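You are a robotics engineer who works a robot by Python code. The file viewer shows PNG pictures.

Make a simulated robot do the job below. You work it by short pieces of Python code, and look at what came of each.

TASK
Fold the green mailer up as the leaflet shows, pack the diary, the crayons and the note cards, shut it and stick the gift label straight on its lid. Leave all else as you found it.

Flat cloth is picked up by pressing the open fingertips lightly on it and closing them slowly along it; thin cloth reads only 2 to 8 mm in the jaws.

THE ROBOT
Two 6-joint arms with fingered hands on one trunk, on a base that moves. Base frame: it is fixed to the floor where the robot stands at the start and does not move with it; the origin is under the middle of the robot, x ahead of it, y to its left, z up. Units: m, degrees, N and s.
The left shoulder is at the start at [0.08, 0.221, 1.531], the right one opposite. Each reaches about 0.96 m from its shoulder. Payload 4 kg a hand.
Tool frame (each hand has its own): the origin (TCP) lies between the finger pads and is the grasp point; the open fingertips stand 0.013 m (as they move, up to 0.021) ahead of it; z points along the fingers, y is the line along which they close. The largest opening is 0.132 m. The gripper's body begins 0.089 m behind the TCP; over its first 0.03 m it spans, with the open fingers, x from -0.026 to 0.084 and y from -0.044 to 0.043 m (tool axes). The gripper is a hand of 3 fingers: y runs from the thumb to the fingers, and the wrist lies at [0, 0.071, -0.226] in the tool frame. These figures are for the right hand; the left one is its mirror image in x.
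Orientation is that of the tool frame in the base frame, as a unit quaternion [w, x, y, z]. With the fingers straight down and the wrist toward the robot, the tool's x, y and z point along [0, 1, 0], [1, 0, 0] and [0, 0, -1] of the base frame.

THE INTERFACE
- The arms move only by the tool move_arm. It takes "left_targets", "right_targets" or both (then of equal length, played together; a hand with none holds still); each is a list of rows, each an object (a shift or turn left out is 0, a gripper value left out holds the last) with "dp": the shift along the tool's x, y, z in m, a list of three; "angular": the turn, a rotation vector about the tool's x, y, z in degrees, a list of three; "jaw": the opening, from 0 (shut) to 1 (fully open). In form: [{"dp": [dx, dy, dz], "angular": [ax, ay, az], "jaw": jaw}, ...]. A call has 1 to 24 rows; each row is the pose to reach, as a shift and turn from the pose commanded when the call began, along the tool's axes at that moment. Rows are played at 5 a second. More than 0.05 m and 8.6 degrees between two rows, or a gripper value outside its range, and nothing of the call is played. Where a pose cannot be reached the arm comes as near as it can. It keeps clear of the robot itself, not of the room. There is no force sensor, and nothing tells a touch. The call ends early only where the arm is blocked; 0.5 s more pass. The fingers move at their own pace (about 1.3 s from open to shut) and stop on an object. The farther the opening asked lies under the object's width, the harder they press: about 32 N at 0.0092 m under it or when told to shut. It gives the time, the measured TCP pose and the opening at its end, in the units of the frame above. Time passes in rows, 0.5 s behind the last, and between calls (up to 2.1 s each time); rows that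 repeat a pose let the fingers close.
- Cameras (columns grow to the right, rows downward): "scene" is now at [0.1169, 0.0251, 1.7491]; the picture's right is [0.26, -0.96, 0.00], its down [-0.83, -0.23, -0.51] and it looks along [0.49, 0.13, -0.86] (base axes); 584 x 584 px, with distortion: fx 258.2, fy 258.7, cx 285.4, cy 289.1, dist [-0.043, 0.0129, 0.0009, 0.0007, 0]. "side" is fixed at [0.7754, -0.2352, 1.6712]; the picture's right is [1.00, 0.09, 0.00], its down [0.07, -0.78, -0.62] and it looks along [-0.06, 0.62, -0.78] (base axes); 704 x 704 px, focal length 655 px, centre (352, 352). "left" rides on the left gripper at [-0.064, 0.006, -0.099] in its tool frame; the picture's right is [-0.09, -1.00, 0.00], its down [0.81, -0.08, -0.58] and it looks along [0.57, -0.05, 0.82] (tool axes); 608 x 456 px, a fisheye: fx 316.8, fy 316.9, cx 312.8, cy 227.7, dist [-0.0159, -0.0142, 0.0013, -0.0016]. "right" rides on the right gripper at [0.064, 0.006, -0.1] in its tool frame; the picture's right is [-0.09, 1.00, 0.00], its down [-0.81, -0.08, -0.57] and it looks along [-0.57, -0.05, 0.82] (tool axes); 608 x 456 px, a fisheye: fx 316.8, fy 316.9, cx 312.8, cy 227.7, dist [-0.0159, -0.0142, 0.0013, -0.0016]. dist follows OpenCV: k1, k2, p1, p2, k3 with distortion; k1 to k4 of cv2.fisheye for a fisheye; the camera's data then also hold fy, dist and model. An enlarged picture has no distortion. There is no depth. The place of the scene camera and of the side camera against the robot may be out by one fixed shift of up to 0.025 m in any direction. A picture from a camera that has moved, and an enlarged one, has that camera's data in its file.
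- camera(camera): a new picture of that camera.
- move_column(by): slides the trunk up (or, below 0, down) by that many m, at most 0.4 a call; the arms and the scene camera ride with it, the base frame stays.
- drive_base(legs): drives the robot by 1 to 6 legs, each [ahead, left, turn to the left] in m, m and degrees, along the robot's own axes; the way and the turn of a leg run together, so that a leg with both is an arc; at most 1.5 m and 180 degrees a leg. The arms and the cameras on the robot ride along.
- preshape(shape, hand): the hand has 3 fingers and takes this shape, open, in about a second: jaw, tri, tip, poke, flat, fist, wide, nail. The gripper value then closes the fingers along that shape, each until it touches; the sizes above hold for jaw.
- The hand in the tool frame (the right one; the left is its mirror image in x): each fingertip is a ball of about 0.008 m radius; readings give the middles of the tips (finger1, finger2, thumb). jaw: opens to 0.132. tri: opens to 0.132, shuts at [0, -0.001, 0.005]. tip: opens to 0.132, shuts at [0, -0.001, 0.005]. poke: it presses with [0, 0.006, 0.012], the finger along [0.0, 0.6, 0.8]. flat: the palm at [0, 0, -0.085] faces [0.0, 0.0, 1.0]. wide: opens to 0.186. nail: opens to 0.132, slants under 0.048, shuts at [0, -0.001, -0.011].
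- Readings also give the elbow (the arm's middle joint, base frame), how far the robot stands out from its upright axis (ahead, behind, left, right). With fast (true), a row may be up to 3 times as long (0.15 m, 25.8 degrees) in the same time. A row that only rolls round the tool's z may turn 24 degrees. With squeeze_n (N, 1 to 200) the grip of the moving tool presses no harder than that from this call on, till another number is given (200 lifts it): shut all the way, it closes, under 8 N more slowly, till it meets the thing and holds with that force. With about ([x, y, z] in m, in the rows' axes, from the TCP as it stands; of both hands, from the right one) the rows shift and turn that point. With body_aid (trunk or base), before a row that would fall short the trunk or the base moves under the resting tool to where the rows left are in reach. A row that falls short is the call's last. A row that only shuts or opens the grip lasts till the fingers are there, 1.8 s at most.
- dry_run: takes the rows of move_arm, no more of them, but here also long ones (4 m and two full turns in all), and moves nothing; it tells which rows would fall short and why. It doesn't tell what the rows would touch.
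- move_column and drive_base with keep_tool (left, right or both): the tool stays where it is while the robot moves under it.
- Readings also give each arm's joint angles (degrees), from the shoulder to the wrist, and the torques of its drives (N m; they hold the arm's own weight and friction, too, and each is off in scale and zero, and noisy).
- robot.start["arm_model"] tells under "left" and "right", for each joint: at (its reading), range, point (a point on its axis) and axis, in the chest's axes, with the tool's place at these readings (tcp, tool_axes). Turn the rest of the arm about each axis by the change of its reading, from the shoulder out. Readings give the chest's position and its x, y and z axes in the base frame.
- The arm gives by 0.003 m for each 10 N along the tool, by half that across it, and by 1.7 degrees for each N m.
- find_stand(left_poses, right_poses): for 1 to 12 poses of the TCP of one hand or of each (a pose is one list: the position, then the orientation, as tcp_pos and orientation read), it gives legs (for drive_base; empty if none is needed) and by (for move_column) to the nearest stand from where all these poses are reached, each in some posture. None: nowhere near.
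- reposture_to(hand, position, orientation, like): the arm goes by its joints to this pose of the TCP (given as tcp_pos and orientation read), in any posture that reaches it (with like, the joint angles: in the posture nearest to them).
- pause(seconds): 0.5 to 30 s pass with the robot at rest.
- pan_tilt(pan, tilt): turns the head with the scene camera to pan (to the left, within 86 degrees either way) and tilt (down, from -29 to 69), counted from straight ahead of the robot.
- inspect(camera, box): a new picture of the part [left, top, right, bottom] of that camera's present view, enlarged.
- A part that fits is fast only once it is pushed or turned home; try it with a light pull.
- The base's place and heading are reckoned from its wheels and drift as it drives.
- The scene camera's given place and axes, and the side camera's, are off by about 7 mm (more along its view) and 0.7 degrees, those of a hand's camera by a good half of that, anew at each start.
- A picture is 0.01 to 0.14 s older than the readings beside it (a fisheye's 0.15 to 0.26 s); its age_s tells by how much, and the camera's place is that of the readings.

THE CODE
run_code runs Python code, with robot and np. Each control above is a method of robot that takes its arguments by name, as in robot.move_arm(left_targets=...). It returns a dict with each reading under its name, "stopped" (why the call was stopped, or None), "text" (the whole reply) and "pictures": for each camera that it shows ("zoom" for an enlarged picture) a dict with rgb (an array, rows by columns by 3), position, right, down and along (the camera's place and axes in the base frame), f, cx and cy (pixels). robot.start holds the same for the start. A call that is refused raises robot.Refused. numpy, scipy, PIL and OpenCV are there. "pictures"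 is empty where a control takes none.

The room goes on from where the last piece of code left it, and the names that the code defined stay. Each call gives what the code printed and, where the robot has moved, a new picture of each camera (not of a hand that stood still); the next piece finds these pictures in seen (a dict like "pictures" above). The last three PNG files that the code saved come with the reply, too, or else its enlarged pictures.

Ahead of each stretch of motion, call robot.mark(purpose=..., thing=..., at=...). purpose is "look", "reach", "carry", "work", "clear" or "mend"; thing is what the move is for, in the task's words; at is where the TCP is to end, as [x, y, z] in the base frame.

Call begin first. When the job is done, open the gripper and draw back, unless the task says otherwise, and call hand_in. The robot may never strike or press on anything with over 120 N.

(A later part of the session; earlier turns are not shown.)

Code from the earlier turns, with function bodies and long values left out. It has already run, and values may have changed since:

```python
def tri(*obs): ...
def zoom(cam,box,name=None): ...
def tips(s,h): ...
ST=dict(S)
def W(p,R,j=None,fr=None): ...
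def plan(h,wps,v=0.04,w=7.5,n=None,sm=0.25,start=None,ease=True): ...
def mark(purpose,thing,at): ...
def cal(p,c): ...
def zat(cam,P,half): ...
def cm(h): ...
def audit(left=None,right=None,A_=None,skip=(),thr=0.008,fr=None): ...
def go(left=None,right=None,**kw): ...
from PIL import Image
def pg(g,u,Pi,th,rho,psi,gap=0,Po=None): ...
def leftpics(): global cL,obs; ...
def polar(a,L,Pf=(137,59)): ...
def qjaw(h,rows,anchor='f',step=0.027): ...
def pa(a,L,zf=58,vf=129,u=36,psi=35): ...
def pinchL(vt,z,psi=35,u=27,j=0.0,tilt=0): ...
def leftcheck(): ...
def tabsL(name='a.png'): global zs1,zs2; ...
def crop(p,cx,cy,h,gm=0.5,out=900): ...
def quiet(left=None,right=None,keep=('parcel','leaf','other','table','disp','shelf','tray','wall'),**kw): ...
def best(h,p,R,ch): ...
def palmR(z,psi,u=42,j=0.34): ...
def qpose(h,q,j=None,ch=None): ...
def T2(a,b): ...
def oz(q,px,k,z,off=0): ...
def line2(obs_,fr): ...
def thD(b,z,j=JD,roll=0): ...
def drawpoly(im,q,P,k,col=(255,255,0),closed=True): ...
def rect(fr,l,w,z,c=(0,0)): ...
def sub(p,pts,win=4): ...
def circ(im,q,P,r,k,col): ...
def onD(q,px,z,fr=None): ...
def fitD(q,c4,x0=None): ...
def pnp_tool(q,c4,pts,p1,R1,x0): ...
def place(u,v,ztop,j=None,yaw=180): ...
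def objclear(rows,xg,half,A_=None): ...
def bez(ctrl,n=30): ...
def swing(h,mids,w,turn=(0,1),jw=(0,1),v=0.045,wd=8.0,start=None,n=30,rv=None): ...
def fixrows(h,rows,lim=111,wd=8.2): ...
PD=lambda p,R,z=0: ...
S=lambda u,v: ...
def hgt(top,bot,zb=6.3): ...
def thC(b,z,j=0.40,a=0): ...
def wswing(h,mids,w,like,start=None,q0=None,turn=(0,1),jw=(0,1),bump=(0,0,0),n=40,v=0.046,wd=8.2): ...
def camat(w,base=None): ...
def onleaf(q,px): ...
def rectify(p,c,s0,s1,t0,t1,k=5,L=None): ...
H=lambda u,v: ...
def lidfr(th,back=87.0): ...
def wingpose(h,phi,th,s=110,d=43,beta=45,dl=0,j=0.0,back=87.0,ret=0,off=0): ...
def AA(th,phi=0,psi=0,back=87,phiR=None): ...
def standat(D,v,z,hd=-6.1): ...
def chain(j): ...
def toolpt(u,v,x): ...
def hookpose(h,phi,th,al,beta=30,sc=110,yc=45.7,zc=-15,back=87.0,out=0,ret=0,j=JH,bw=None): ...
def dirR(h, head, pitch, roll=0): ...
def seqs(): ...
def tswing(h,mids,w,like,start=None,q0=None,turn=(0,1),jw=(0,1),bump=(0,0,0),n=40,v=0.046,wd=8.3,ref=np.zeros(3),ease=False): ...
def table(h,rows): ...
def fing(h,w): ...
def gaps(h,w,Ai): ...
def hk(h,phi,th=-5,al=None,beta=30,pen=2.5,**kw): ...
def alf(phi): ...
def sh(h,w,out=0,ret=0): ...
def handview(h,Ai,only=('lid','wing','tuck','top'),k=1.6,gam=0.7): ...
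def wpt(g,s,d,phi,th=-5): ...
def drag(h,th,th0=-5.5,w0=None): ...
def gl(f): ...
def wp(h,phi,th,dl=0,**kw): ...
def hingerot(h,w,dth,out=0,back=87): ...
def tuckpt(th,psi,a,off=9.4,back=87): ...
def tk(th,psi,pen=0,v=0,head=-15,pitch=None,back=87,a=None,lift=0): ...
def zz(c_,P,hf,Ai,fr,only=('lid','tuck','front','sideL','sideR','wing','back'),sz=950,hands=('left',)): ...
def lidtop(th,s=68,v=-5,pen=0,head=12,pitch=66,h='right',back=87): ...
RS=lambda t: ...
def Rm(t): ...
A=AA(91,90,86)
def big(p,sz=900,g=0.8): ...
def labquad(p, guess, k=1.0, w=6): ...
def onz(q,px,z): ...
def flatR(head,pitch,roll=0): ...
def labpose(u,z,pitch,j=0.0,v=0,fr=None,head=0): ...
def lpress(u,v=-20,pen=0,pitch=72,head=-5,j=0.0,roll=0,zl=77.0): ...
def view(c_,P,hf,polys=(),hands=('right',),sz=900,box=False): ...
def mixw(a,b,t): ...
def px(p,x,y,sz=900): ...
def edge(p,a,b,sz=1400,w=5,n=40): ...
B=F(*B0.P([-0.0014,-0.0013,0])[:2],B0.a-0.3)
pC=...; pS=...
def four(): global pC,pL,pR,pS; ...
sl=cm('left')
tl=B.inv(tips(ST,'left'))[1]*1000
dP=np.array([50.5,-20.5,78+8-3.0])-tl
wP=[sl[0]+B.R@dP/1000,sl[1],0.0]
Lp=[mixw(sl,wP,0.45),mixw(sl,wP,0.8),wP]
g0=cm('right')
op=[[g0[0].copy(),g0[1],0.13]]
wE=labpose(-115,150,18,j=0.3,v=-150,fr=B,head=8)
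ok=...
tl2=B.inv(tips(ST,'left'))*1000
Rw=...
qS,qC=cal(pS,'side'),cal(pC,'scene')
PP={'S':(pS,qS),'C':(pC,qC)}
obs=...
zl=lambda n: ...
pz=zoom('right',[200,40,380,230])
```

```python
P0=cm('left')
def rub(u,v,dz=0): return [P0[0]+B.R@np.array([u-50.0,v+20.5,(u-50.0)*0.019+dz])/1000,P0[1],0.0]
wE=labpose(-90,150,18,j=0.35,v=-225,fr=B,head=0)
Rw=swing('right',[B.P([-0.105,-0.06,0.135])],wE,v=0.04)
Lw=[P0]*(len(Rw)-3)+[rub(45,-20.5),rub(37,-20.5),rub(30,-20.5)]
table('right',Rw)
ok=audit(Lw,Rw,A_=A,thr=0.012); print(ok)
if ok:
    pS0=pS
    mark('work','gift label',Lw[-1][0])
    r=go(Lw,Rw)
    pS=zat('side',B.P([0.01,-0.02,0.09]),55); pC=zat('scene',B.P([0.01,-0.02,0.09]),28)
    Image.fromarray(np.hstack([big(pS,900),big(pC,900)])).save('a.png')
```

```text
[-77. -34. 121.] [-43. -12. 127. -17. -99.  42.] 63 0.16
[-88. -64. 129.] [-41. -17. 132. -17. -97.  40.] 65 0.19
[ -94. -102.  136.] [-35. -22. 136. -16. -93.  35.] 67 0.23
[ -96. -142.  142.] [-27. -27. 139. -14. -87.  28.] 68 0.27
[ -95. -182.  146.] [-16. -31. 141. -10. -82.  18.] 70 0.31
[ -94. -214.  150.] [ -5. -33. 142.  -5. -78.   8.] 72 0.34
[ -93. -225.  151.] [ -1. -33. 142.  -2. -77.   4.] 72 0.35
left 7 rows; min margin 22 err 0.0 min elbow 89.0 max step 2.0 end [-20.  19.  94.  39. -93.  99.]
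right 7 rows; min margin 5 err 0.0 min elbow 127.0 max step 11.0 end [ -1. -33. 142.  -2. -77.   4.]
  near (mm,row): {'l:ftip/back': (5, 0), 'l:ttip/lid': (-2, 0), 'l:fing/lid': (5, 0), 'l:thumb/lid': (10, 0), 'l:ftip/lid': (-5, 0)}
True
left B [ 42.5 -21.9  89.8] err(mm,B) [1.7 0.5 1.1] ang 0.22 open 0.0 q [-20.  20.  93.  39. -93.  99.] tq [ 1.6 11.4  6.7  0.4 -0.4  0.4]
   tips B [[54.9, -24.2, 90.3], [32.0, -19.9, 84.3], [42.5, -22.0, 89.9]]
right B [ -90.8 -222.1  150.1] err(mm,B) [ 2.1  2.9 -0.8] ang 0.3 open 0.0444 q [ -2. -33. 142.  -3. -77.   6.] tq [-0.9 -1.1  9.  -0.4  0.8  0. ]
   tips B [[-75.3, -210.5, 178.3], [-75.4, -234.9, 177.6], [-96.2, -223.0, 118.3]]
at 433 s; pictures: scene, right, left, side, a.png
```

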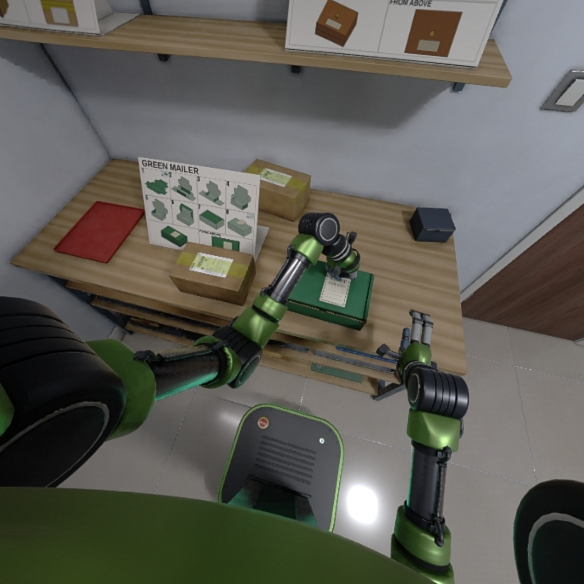

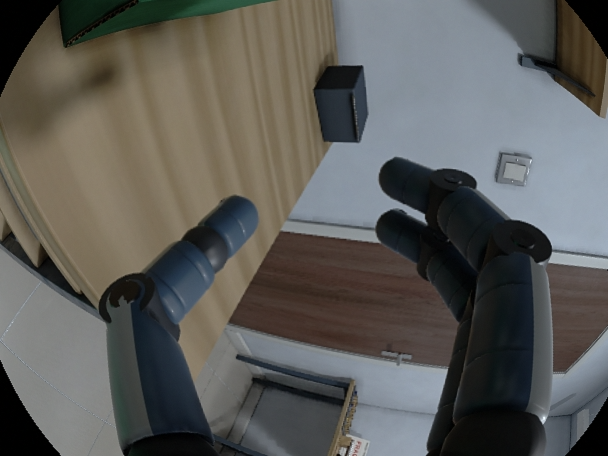

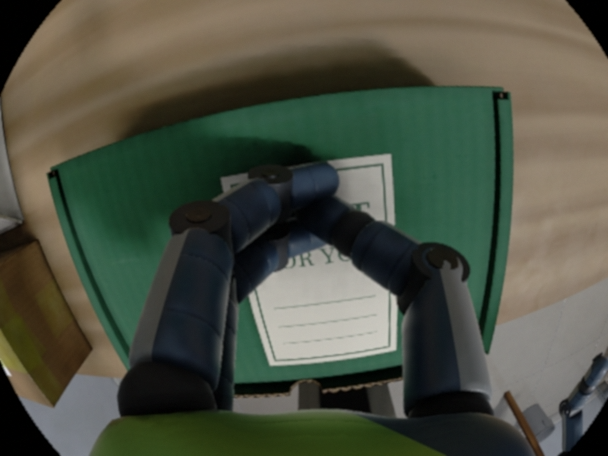

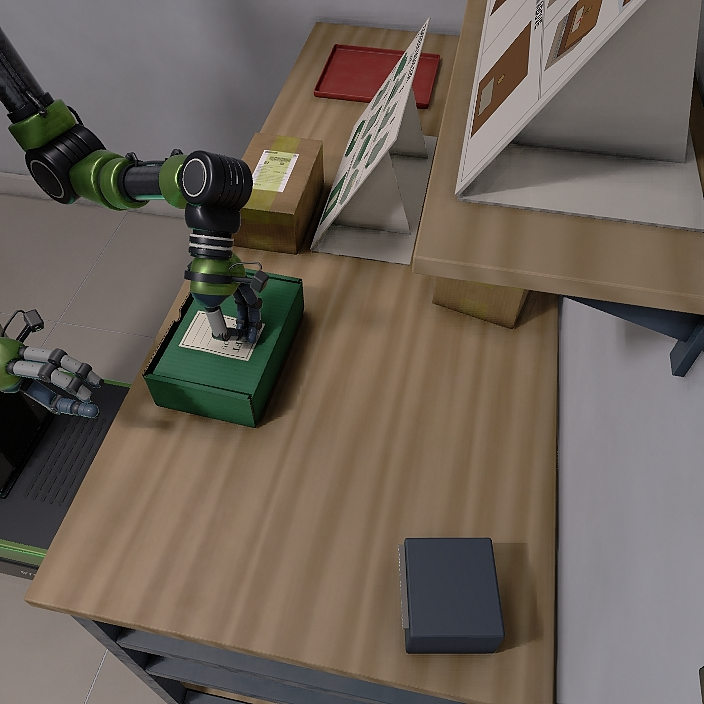

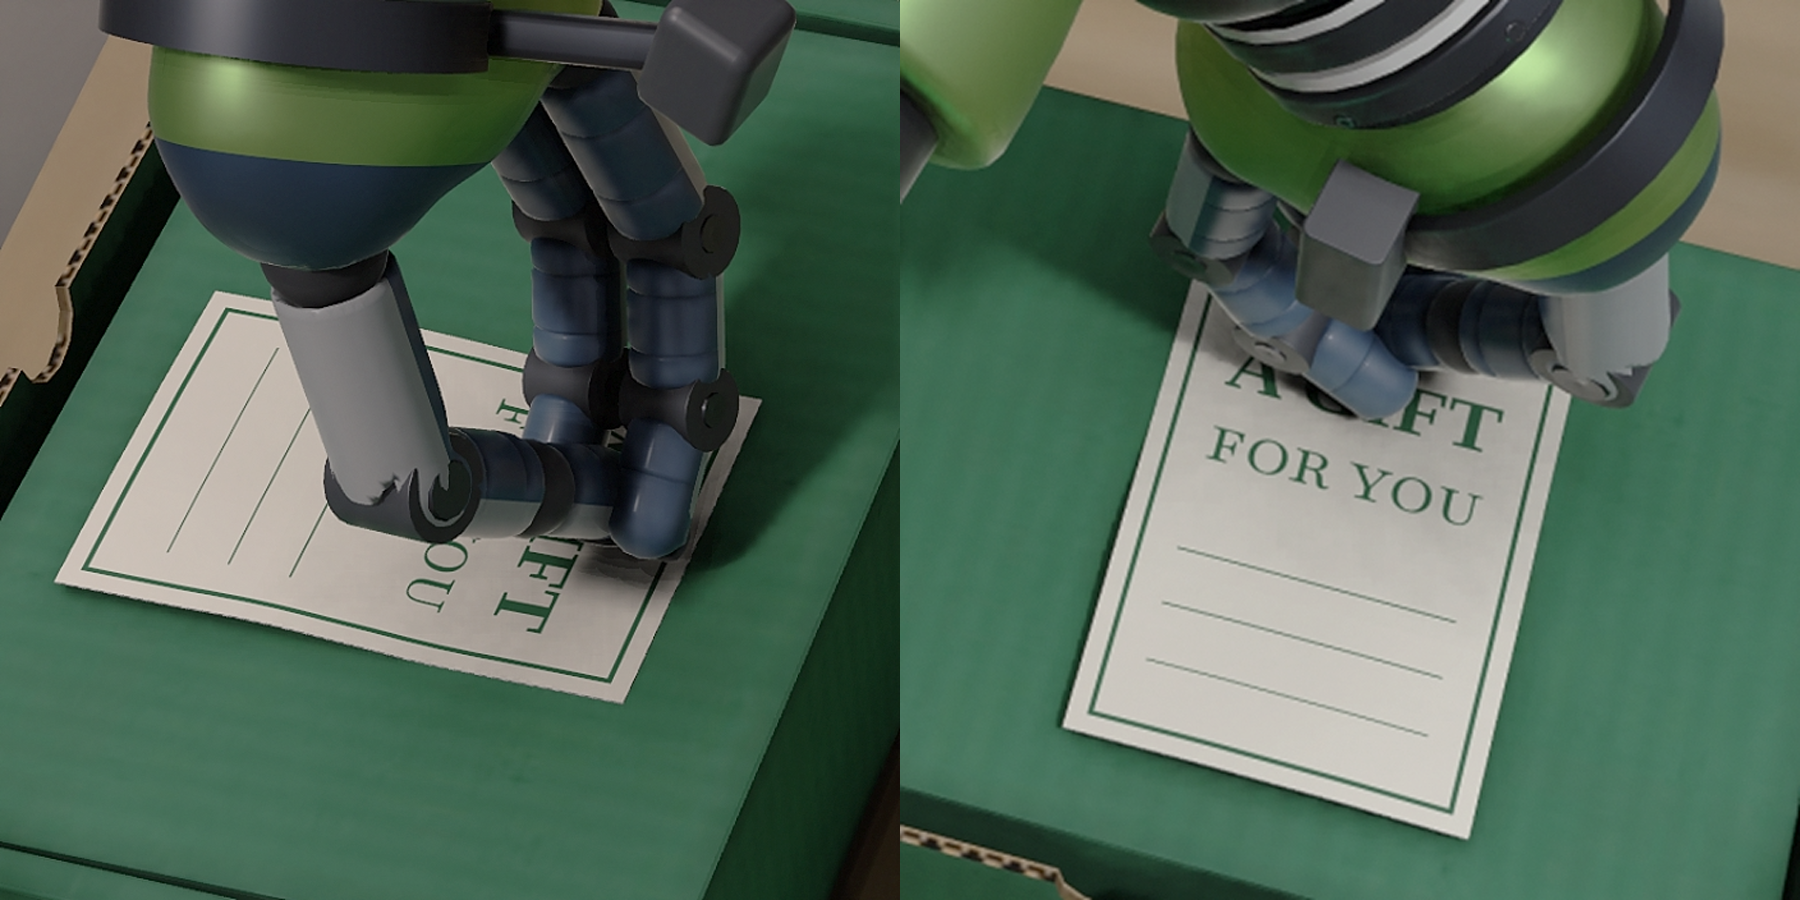

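```python
Lw=[rub(u,-20.5) for u in np.linspace(21,-50,8)]
if audit(Lw,None,A_=A,thr=0.0):
    mark('work','gift label',Lw[-1][0])
    r=go(Lw,None)
    pS=zat('side',B.P([0.0,-0.02,0.078]),50); pL=zat('left',B.P([0.01,-0.02,0.078]),120)
    Image.fromarray(np.hstack([big(pS,900),big(pL,900,0.7)])).save('a.png')
    pE=zat('side',B.P([0.0,-0.05,0.078]),42); pE0=pS0
    Image.fromarray(big(pE,1400)[500:1100]).save('b.png')
```

```text
left 8 rows; min margin 20 err 0.0 min elbow 95.0 max step 2.0 end [-23.   8. 109.  38. -95. 104.]
  near (mm,row): {'l:ttip/lid': (-2, 0), 'l:ftip/lid': (-5, 0)}
left B [-39.1 -22.9  88. ] err(mm,B) [ 0.1 -0.5  0.9] ang 0.12 open 0.0 q [-23.   8. 108.  38. -94. 104.] tq [ 0.8  9.1  7.4  0.6 -0.3  0.3]
   tips B [[-26.7, -25.1, 88.5], [-49.6, -20.8, 82.5], [-39.1, -23.0, 88.1]]
at 435 s; pictures: scene, left, side, a.png, b.png
```

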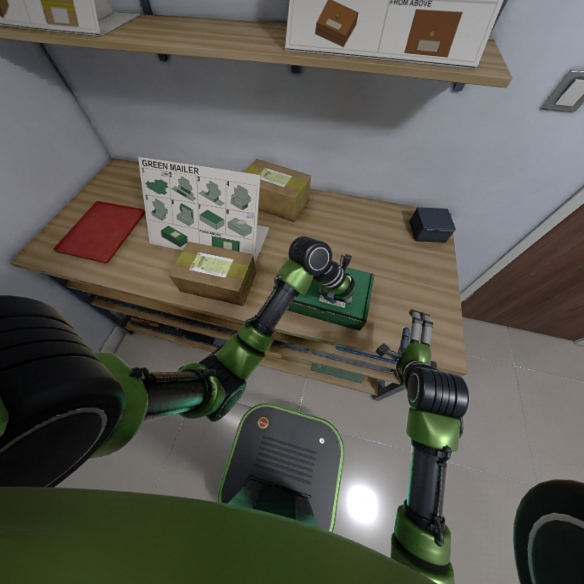

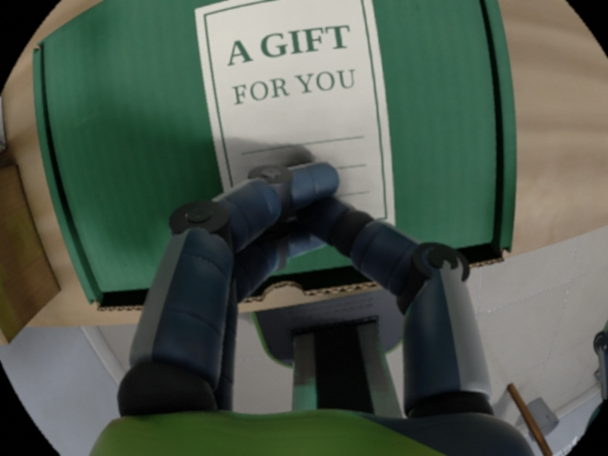

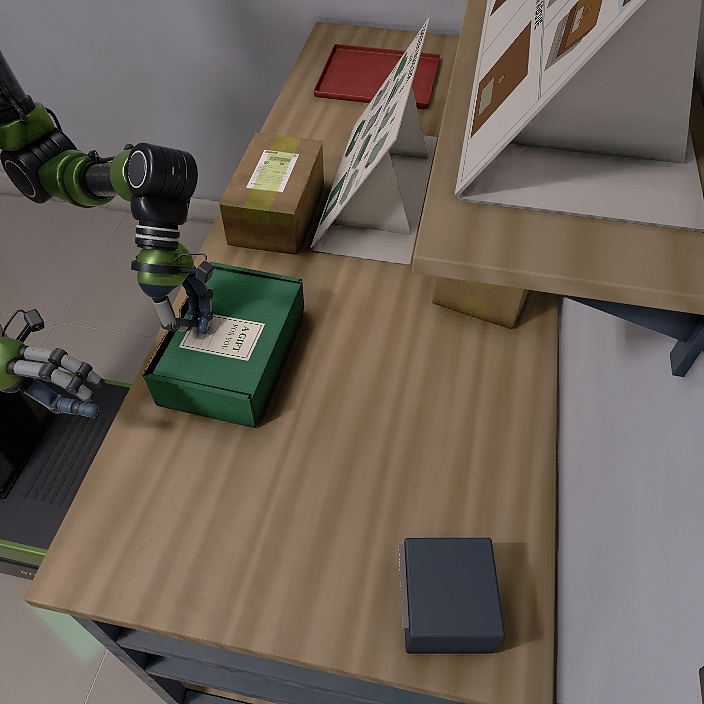

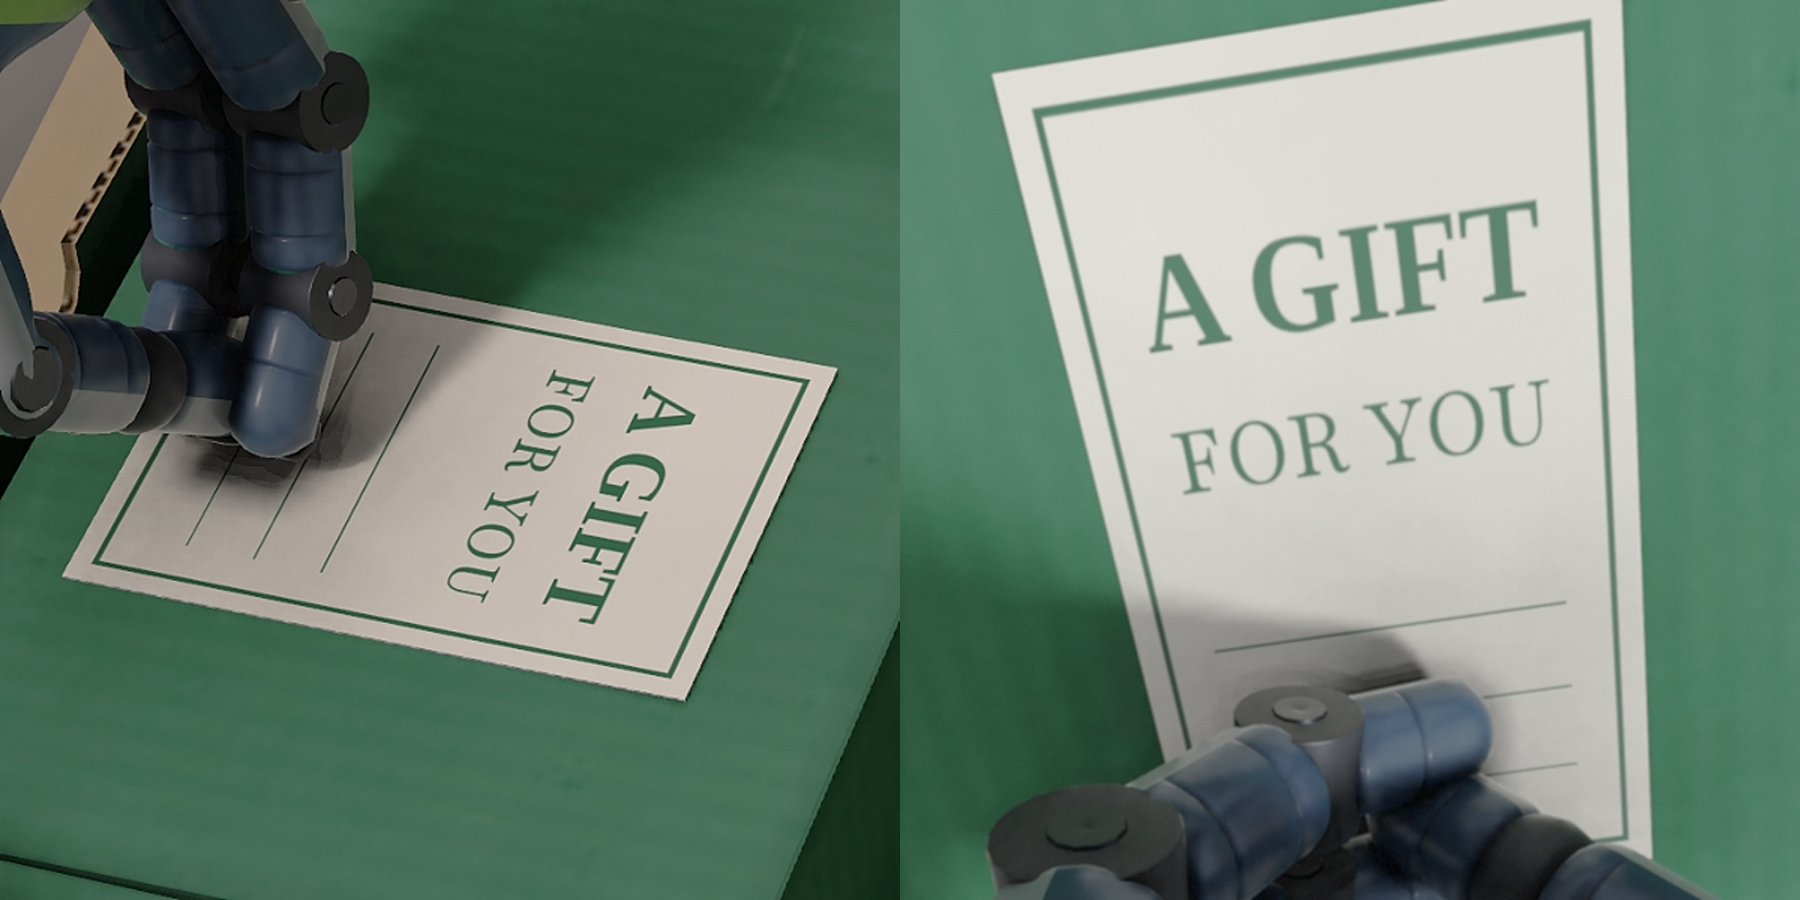

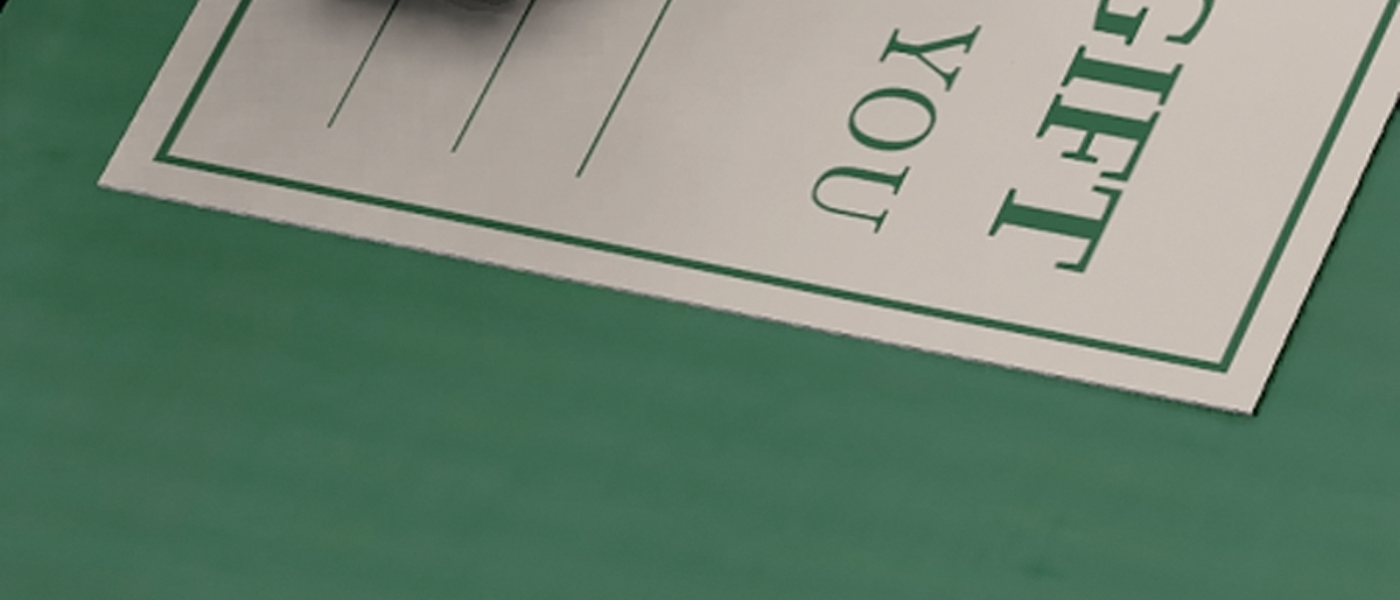

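```python
pts=[(-49,-8),(-48,5),(-35,6.5),(-21,6.5),(-7,6.5),(7,6.5),(21,6.5),(35,6.5),(48,5),(50,-8),(50,-21),(50,-34),(48,-47),(35,-48.5),(21,-48.5),(7,-48.5),(-7,-48.5),(-21,-48.5),(-35,-48.5),(-47,-47.5),(-49,-40)]
Lw=[rub(u,v,-0.4) for u,v in pts]
wF=W([-0.115,0.095,0.205],dirR('left',-12,55),0.4)
lift=rub(-50,-38,16)
Lo=[lift]+swing('left',[lift[0]+B.R@np.array([-0.015,0.02,0.07])],wF,start=lift,v=0.04,jw=(0.2,1))
table('left',Lo)
ok=quiet(Lw,None,keep=('lid','tuck','wing','side','front','back','other','parcel','leaf','shelf','table','disp'),thr=0.008,A_=A); print(ok)
print(audit(Lw[-1:]+Lo,None,A_=A,thr=0.015))
```

```text
[-39. -40. 103.] [-26.  10. 109.  37. -95. 107.] 15 0.0
[-43. -34. 119.] [-25.   9. 113.  37. -96. 107.] 17 0.0
[-56. -13. 149.] [-23.   7. 121.  37. -99. 106.] 21 0.05
[-72.  16. 172.] [ -20.    3.  129.   39. -100.  104.] 25 0.15
[-90.  47. 188.] [ -16.   -2.  137.   41. -102.  100.] 29 0.25
[-107.   81.  201.] [  -9.   -7.  143.   44. -102.   95.] 33 0.36
[-115.   95.  205.] [  -6.   -9.  145.   46. -102.   92.] 35 0.4
left 21 rows; min margin 18 err 0.0 min elbow 88.0 max step 3.0 end [-26.  10. 107.  37. -93. 105.]
  near {'l:ttip/lid': (-2, 0), 'l:fing/lid': (5, 0), 'l:ftip/lid': (-5, 0), 'l:ftip/back': (5, 9)}
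True
left 8 rows; min margin 2 err 0.0 min elbow 107.0 max step 9.0 end [  -6.   -9.  145.   46. -102.   92.]
  near (mm,row): {'l:ttip/lid': (-2, 0), 'l:fing/lid': (5, 0), 'l:thumb/lid': (9, 0), 'l:ftip/lid': (-5, 0)}
True
at 435 s; pictures: scene, side
```

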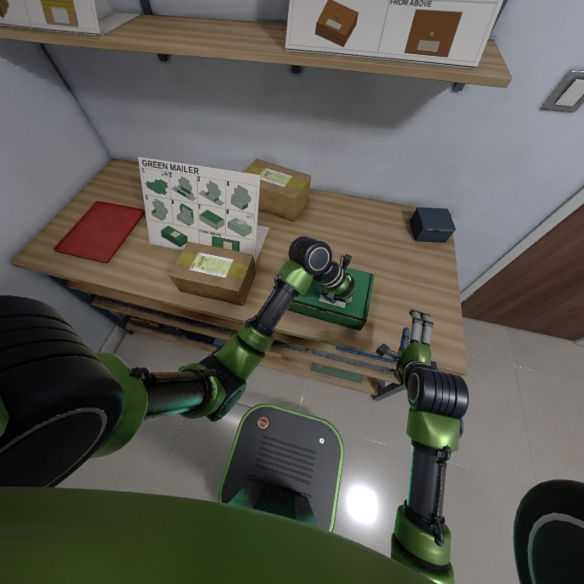

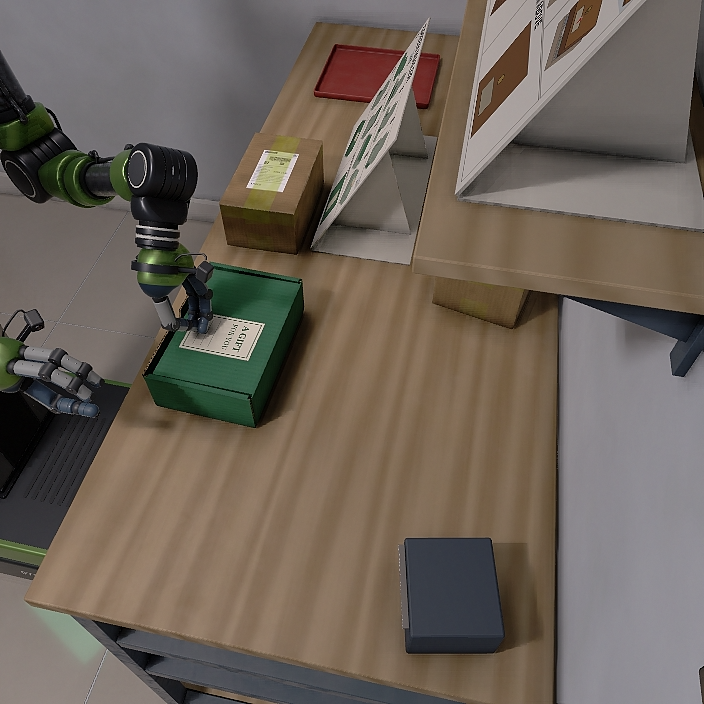

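```python
Lw=[rub(u,-42-v,-0.4) for u,v in pts[:-1]]+[rub(-49,2,-0.4)]
wF=W([-0.085,0.105,0.200],dirR('left',-12,52),0.4)
lift=rub(-50,3,15)
Lo=[lift]+swing('left',[lift[0]+B.R@np.array([-0.008,0.015,0.065])],wF,start=lift,v=0.04,jw=(0.2,1))
ok=audit(Lw+Lo,None,A_=A,thr=0.006); print(ok)
if ok:
    mark('work','gift label',Lw[-1][0]); r=go(Lw,None)
    if go.ok:
        mark('clear','gift label',wF[0]); r=go(Lo,None)
    pS=zat('side',B.P([0.0,0,0.05]),100); pC=zat('scene',B.P([0.0,0,0.05]),55)
    Image.fromarray(np.hstack([big(pS,900),big(pC,900)])).save('a.png')
```

```text
left 27 rows; min margin 6 err 0.0 min elbow 88.0 max step 9.0 end [  -3.   -7.  141.   48. -100.   87.]
  near (mm,row): {'l:ttip/lid': (-2, 0), 'l:fing/lid': (5, 0), 'l:ftip/lid': (-5, 0), 'l:ftip/back': (5, 9)}
True
left B [-39.2   0.1  87. ] err(mm,B) [-1.1 -0.   0.2] ang 0.16 open 0.0 q [-20.   8. 110.  39. -96. 102.] tq [ 0.6  9.1  7.1  0.6 -0.1  0.3]
   tips B [[-26.8, -2.1, 87.5], [-50.3, 1.4, 82.0], [-38.2, 0.7, 87.2]]
left B [-86.6 104.1 201.2] err(mm,B) [-1.6 -0.9  1.2] ang 0.39 open 0.0519 q [  -3.   -8.  140.   48. -100.   87.] tq [ 1.6  5.8  8.5  0.5  0.6 -0. ]
   tips B [[-66.5, 134.4, 205.4], [-86.3, 138.7, 189.1], [-92.4, 69.6, 198.3]]
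at 442 s; pictures: scene, left, side, a.png
```

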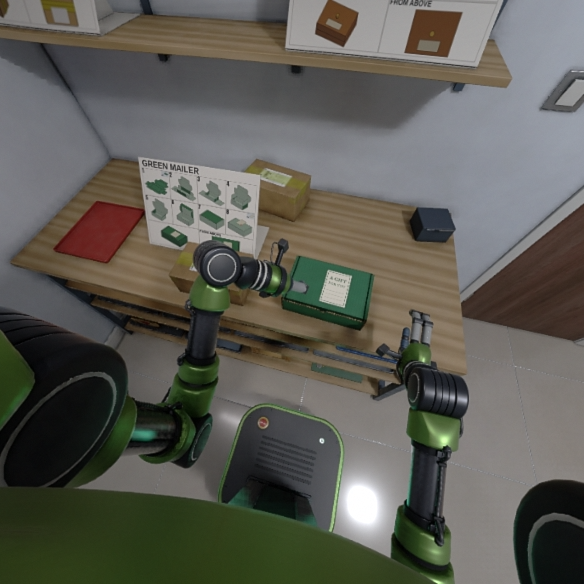

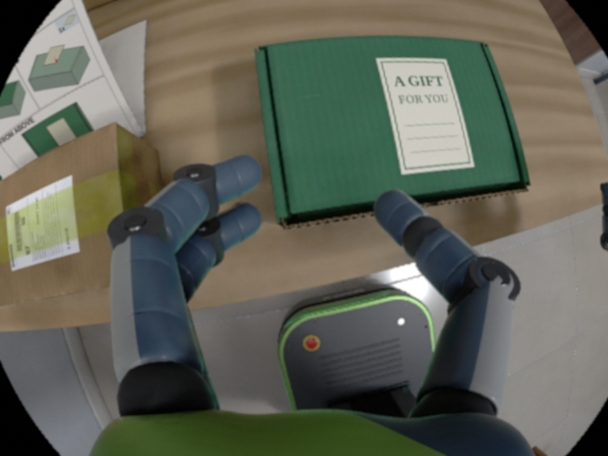

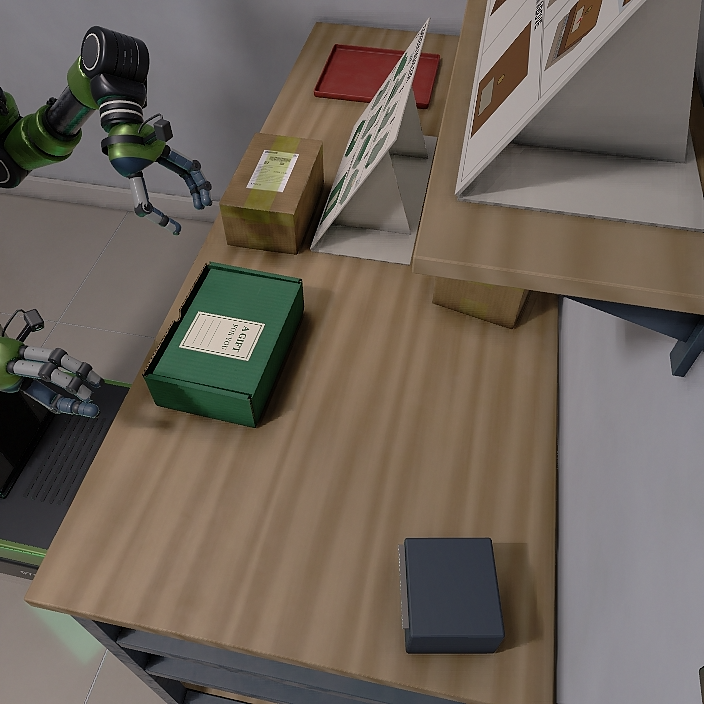

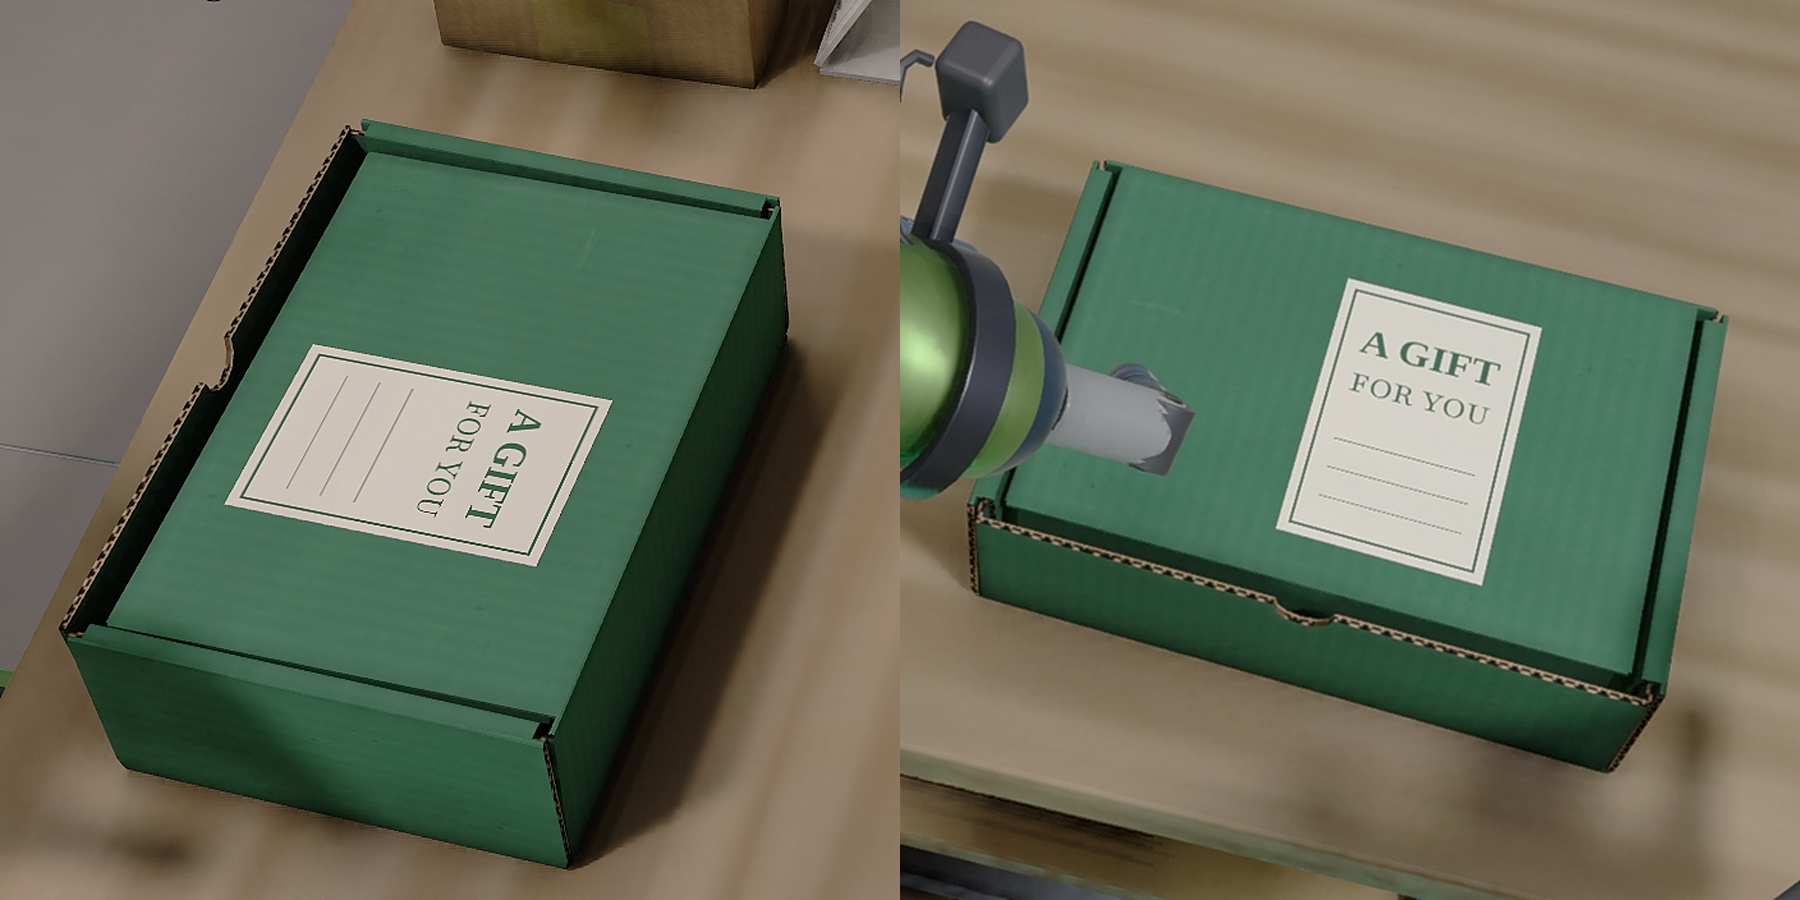

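```python
qS=cal(pS,'side'); k=pS['rgb'].shape[1]/900
cq=labquad(pS,[(314,344),(613,401),(537,566),(225,503)],k,w=3); print('edge waviness px',[float(np.abs(d).max()) for d in labquad.dev])
X=np.array([onD(qS,c,z,B) for c,z in zip(cq,(75.8,78.2,78.2,75.8))]); print(X,'centre',X.mean(0).round(1))
for i in range(4): d=X[(i+1)%4]-X[i]; print(round((np.degrees(np.arctan2(d[1],d[0]))+45)%90-45,2),np.linalg.norm(d).round(1))
for n,a,b,z in(('lid back',(565,705),(765,250),78),('lid front',(115,610),(360,165),74.7),('base right',(140,772),(560,866),0)):
    e=edge(pS,a,b,sz=900,w=3); Y=np.array([onD(qS,x,z,B) for x in e]); d=Y[1]-Y[0]; print(n,Y.tolist(),round((np.degrees(np.arctan2(d[1],d[0]))+45)%90-45,2))
s0=robot.start['pictures']['side']['rgb']; s1=robot.camera(camera='side')['pictures']['side']['rgb']
Image.fromarray(np.hstack([s0,s1,(s0/2+s1/2).astype(np.uint8)])).save('a.png')
pz=zoom('left',[0,20,150,170]); Image.fromarray(big(pz,900,0.7)).save('b.png')
```

```text
edge waviness px [0.10000000149011612, 0.10000000149011612, 0.20000000298023224, 0.20000000298023224]
[[-55.8  16.   75.8]
 [ 57.5  16.1  78.2]
 [ 57.  -60.   78.2]
 [-56.3 -60.   75.8]] centre [  0.6 -22.   77. ]
0.05 113.3
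-0.38 76.1
0.0 113.3
-0.38 76.0
lid back [[86.1, -110.9, 78.0], [86.1, 99.6, 78.0]] 0.0
lid front [[-74.1, -110.2, 74.7], [-74.0, 105.2, 74.7]] -0.03
base right [[-75.1, -126.4, 0.0], [80.0, -126.1, 0.0]] 0.11
at 442 s; pictures: b.png
```

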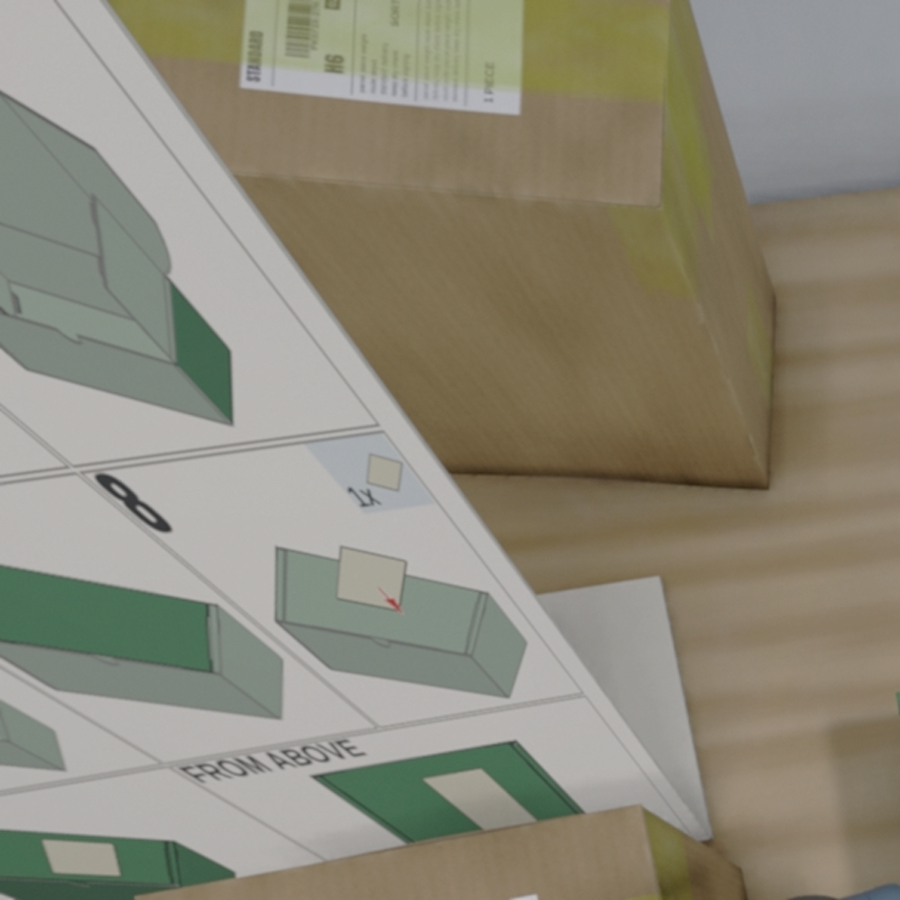

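```python
Image.fromarray(np.hstack([s0,s1])).save('cmp.png')
```

```text
at 442 s; pictures: cmp.png
```

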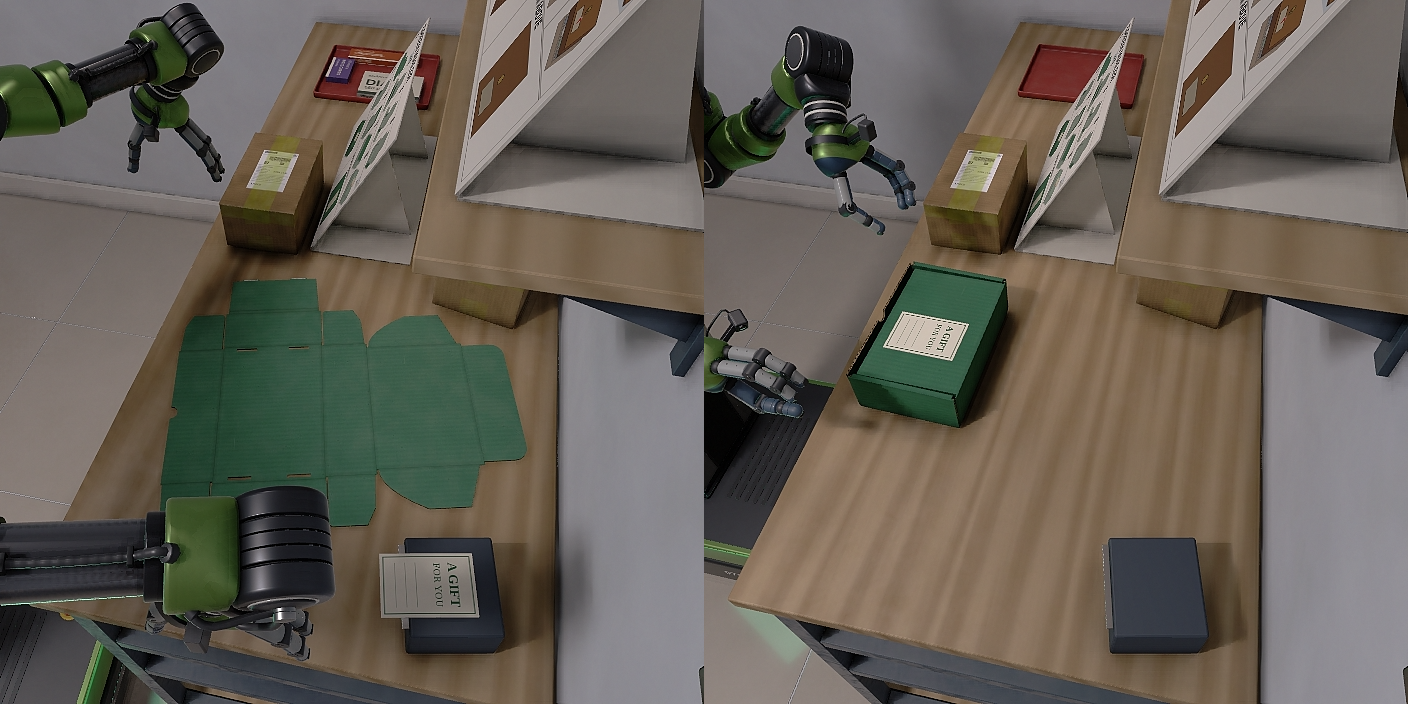

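Request:
hand_in()

```text
Handed in.
```

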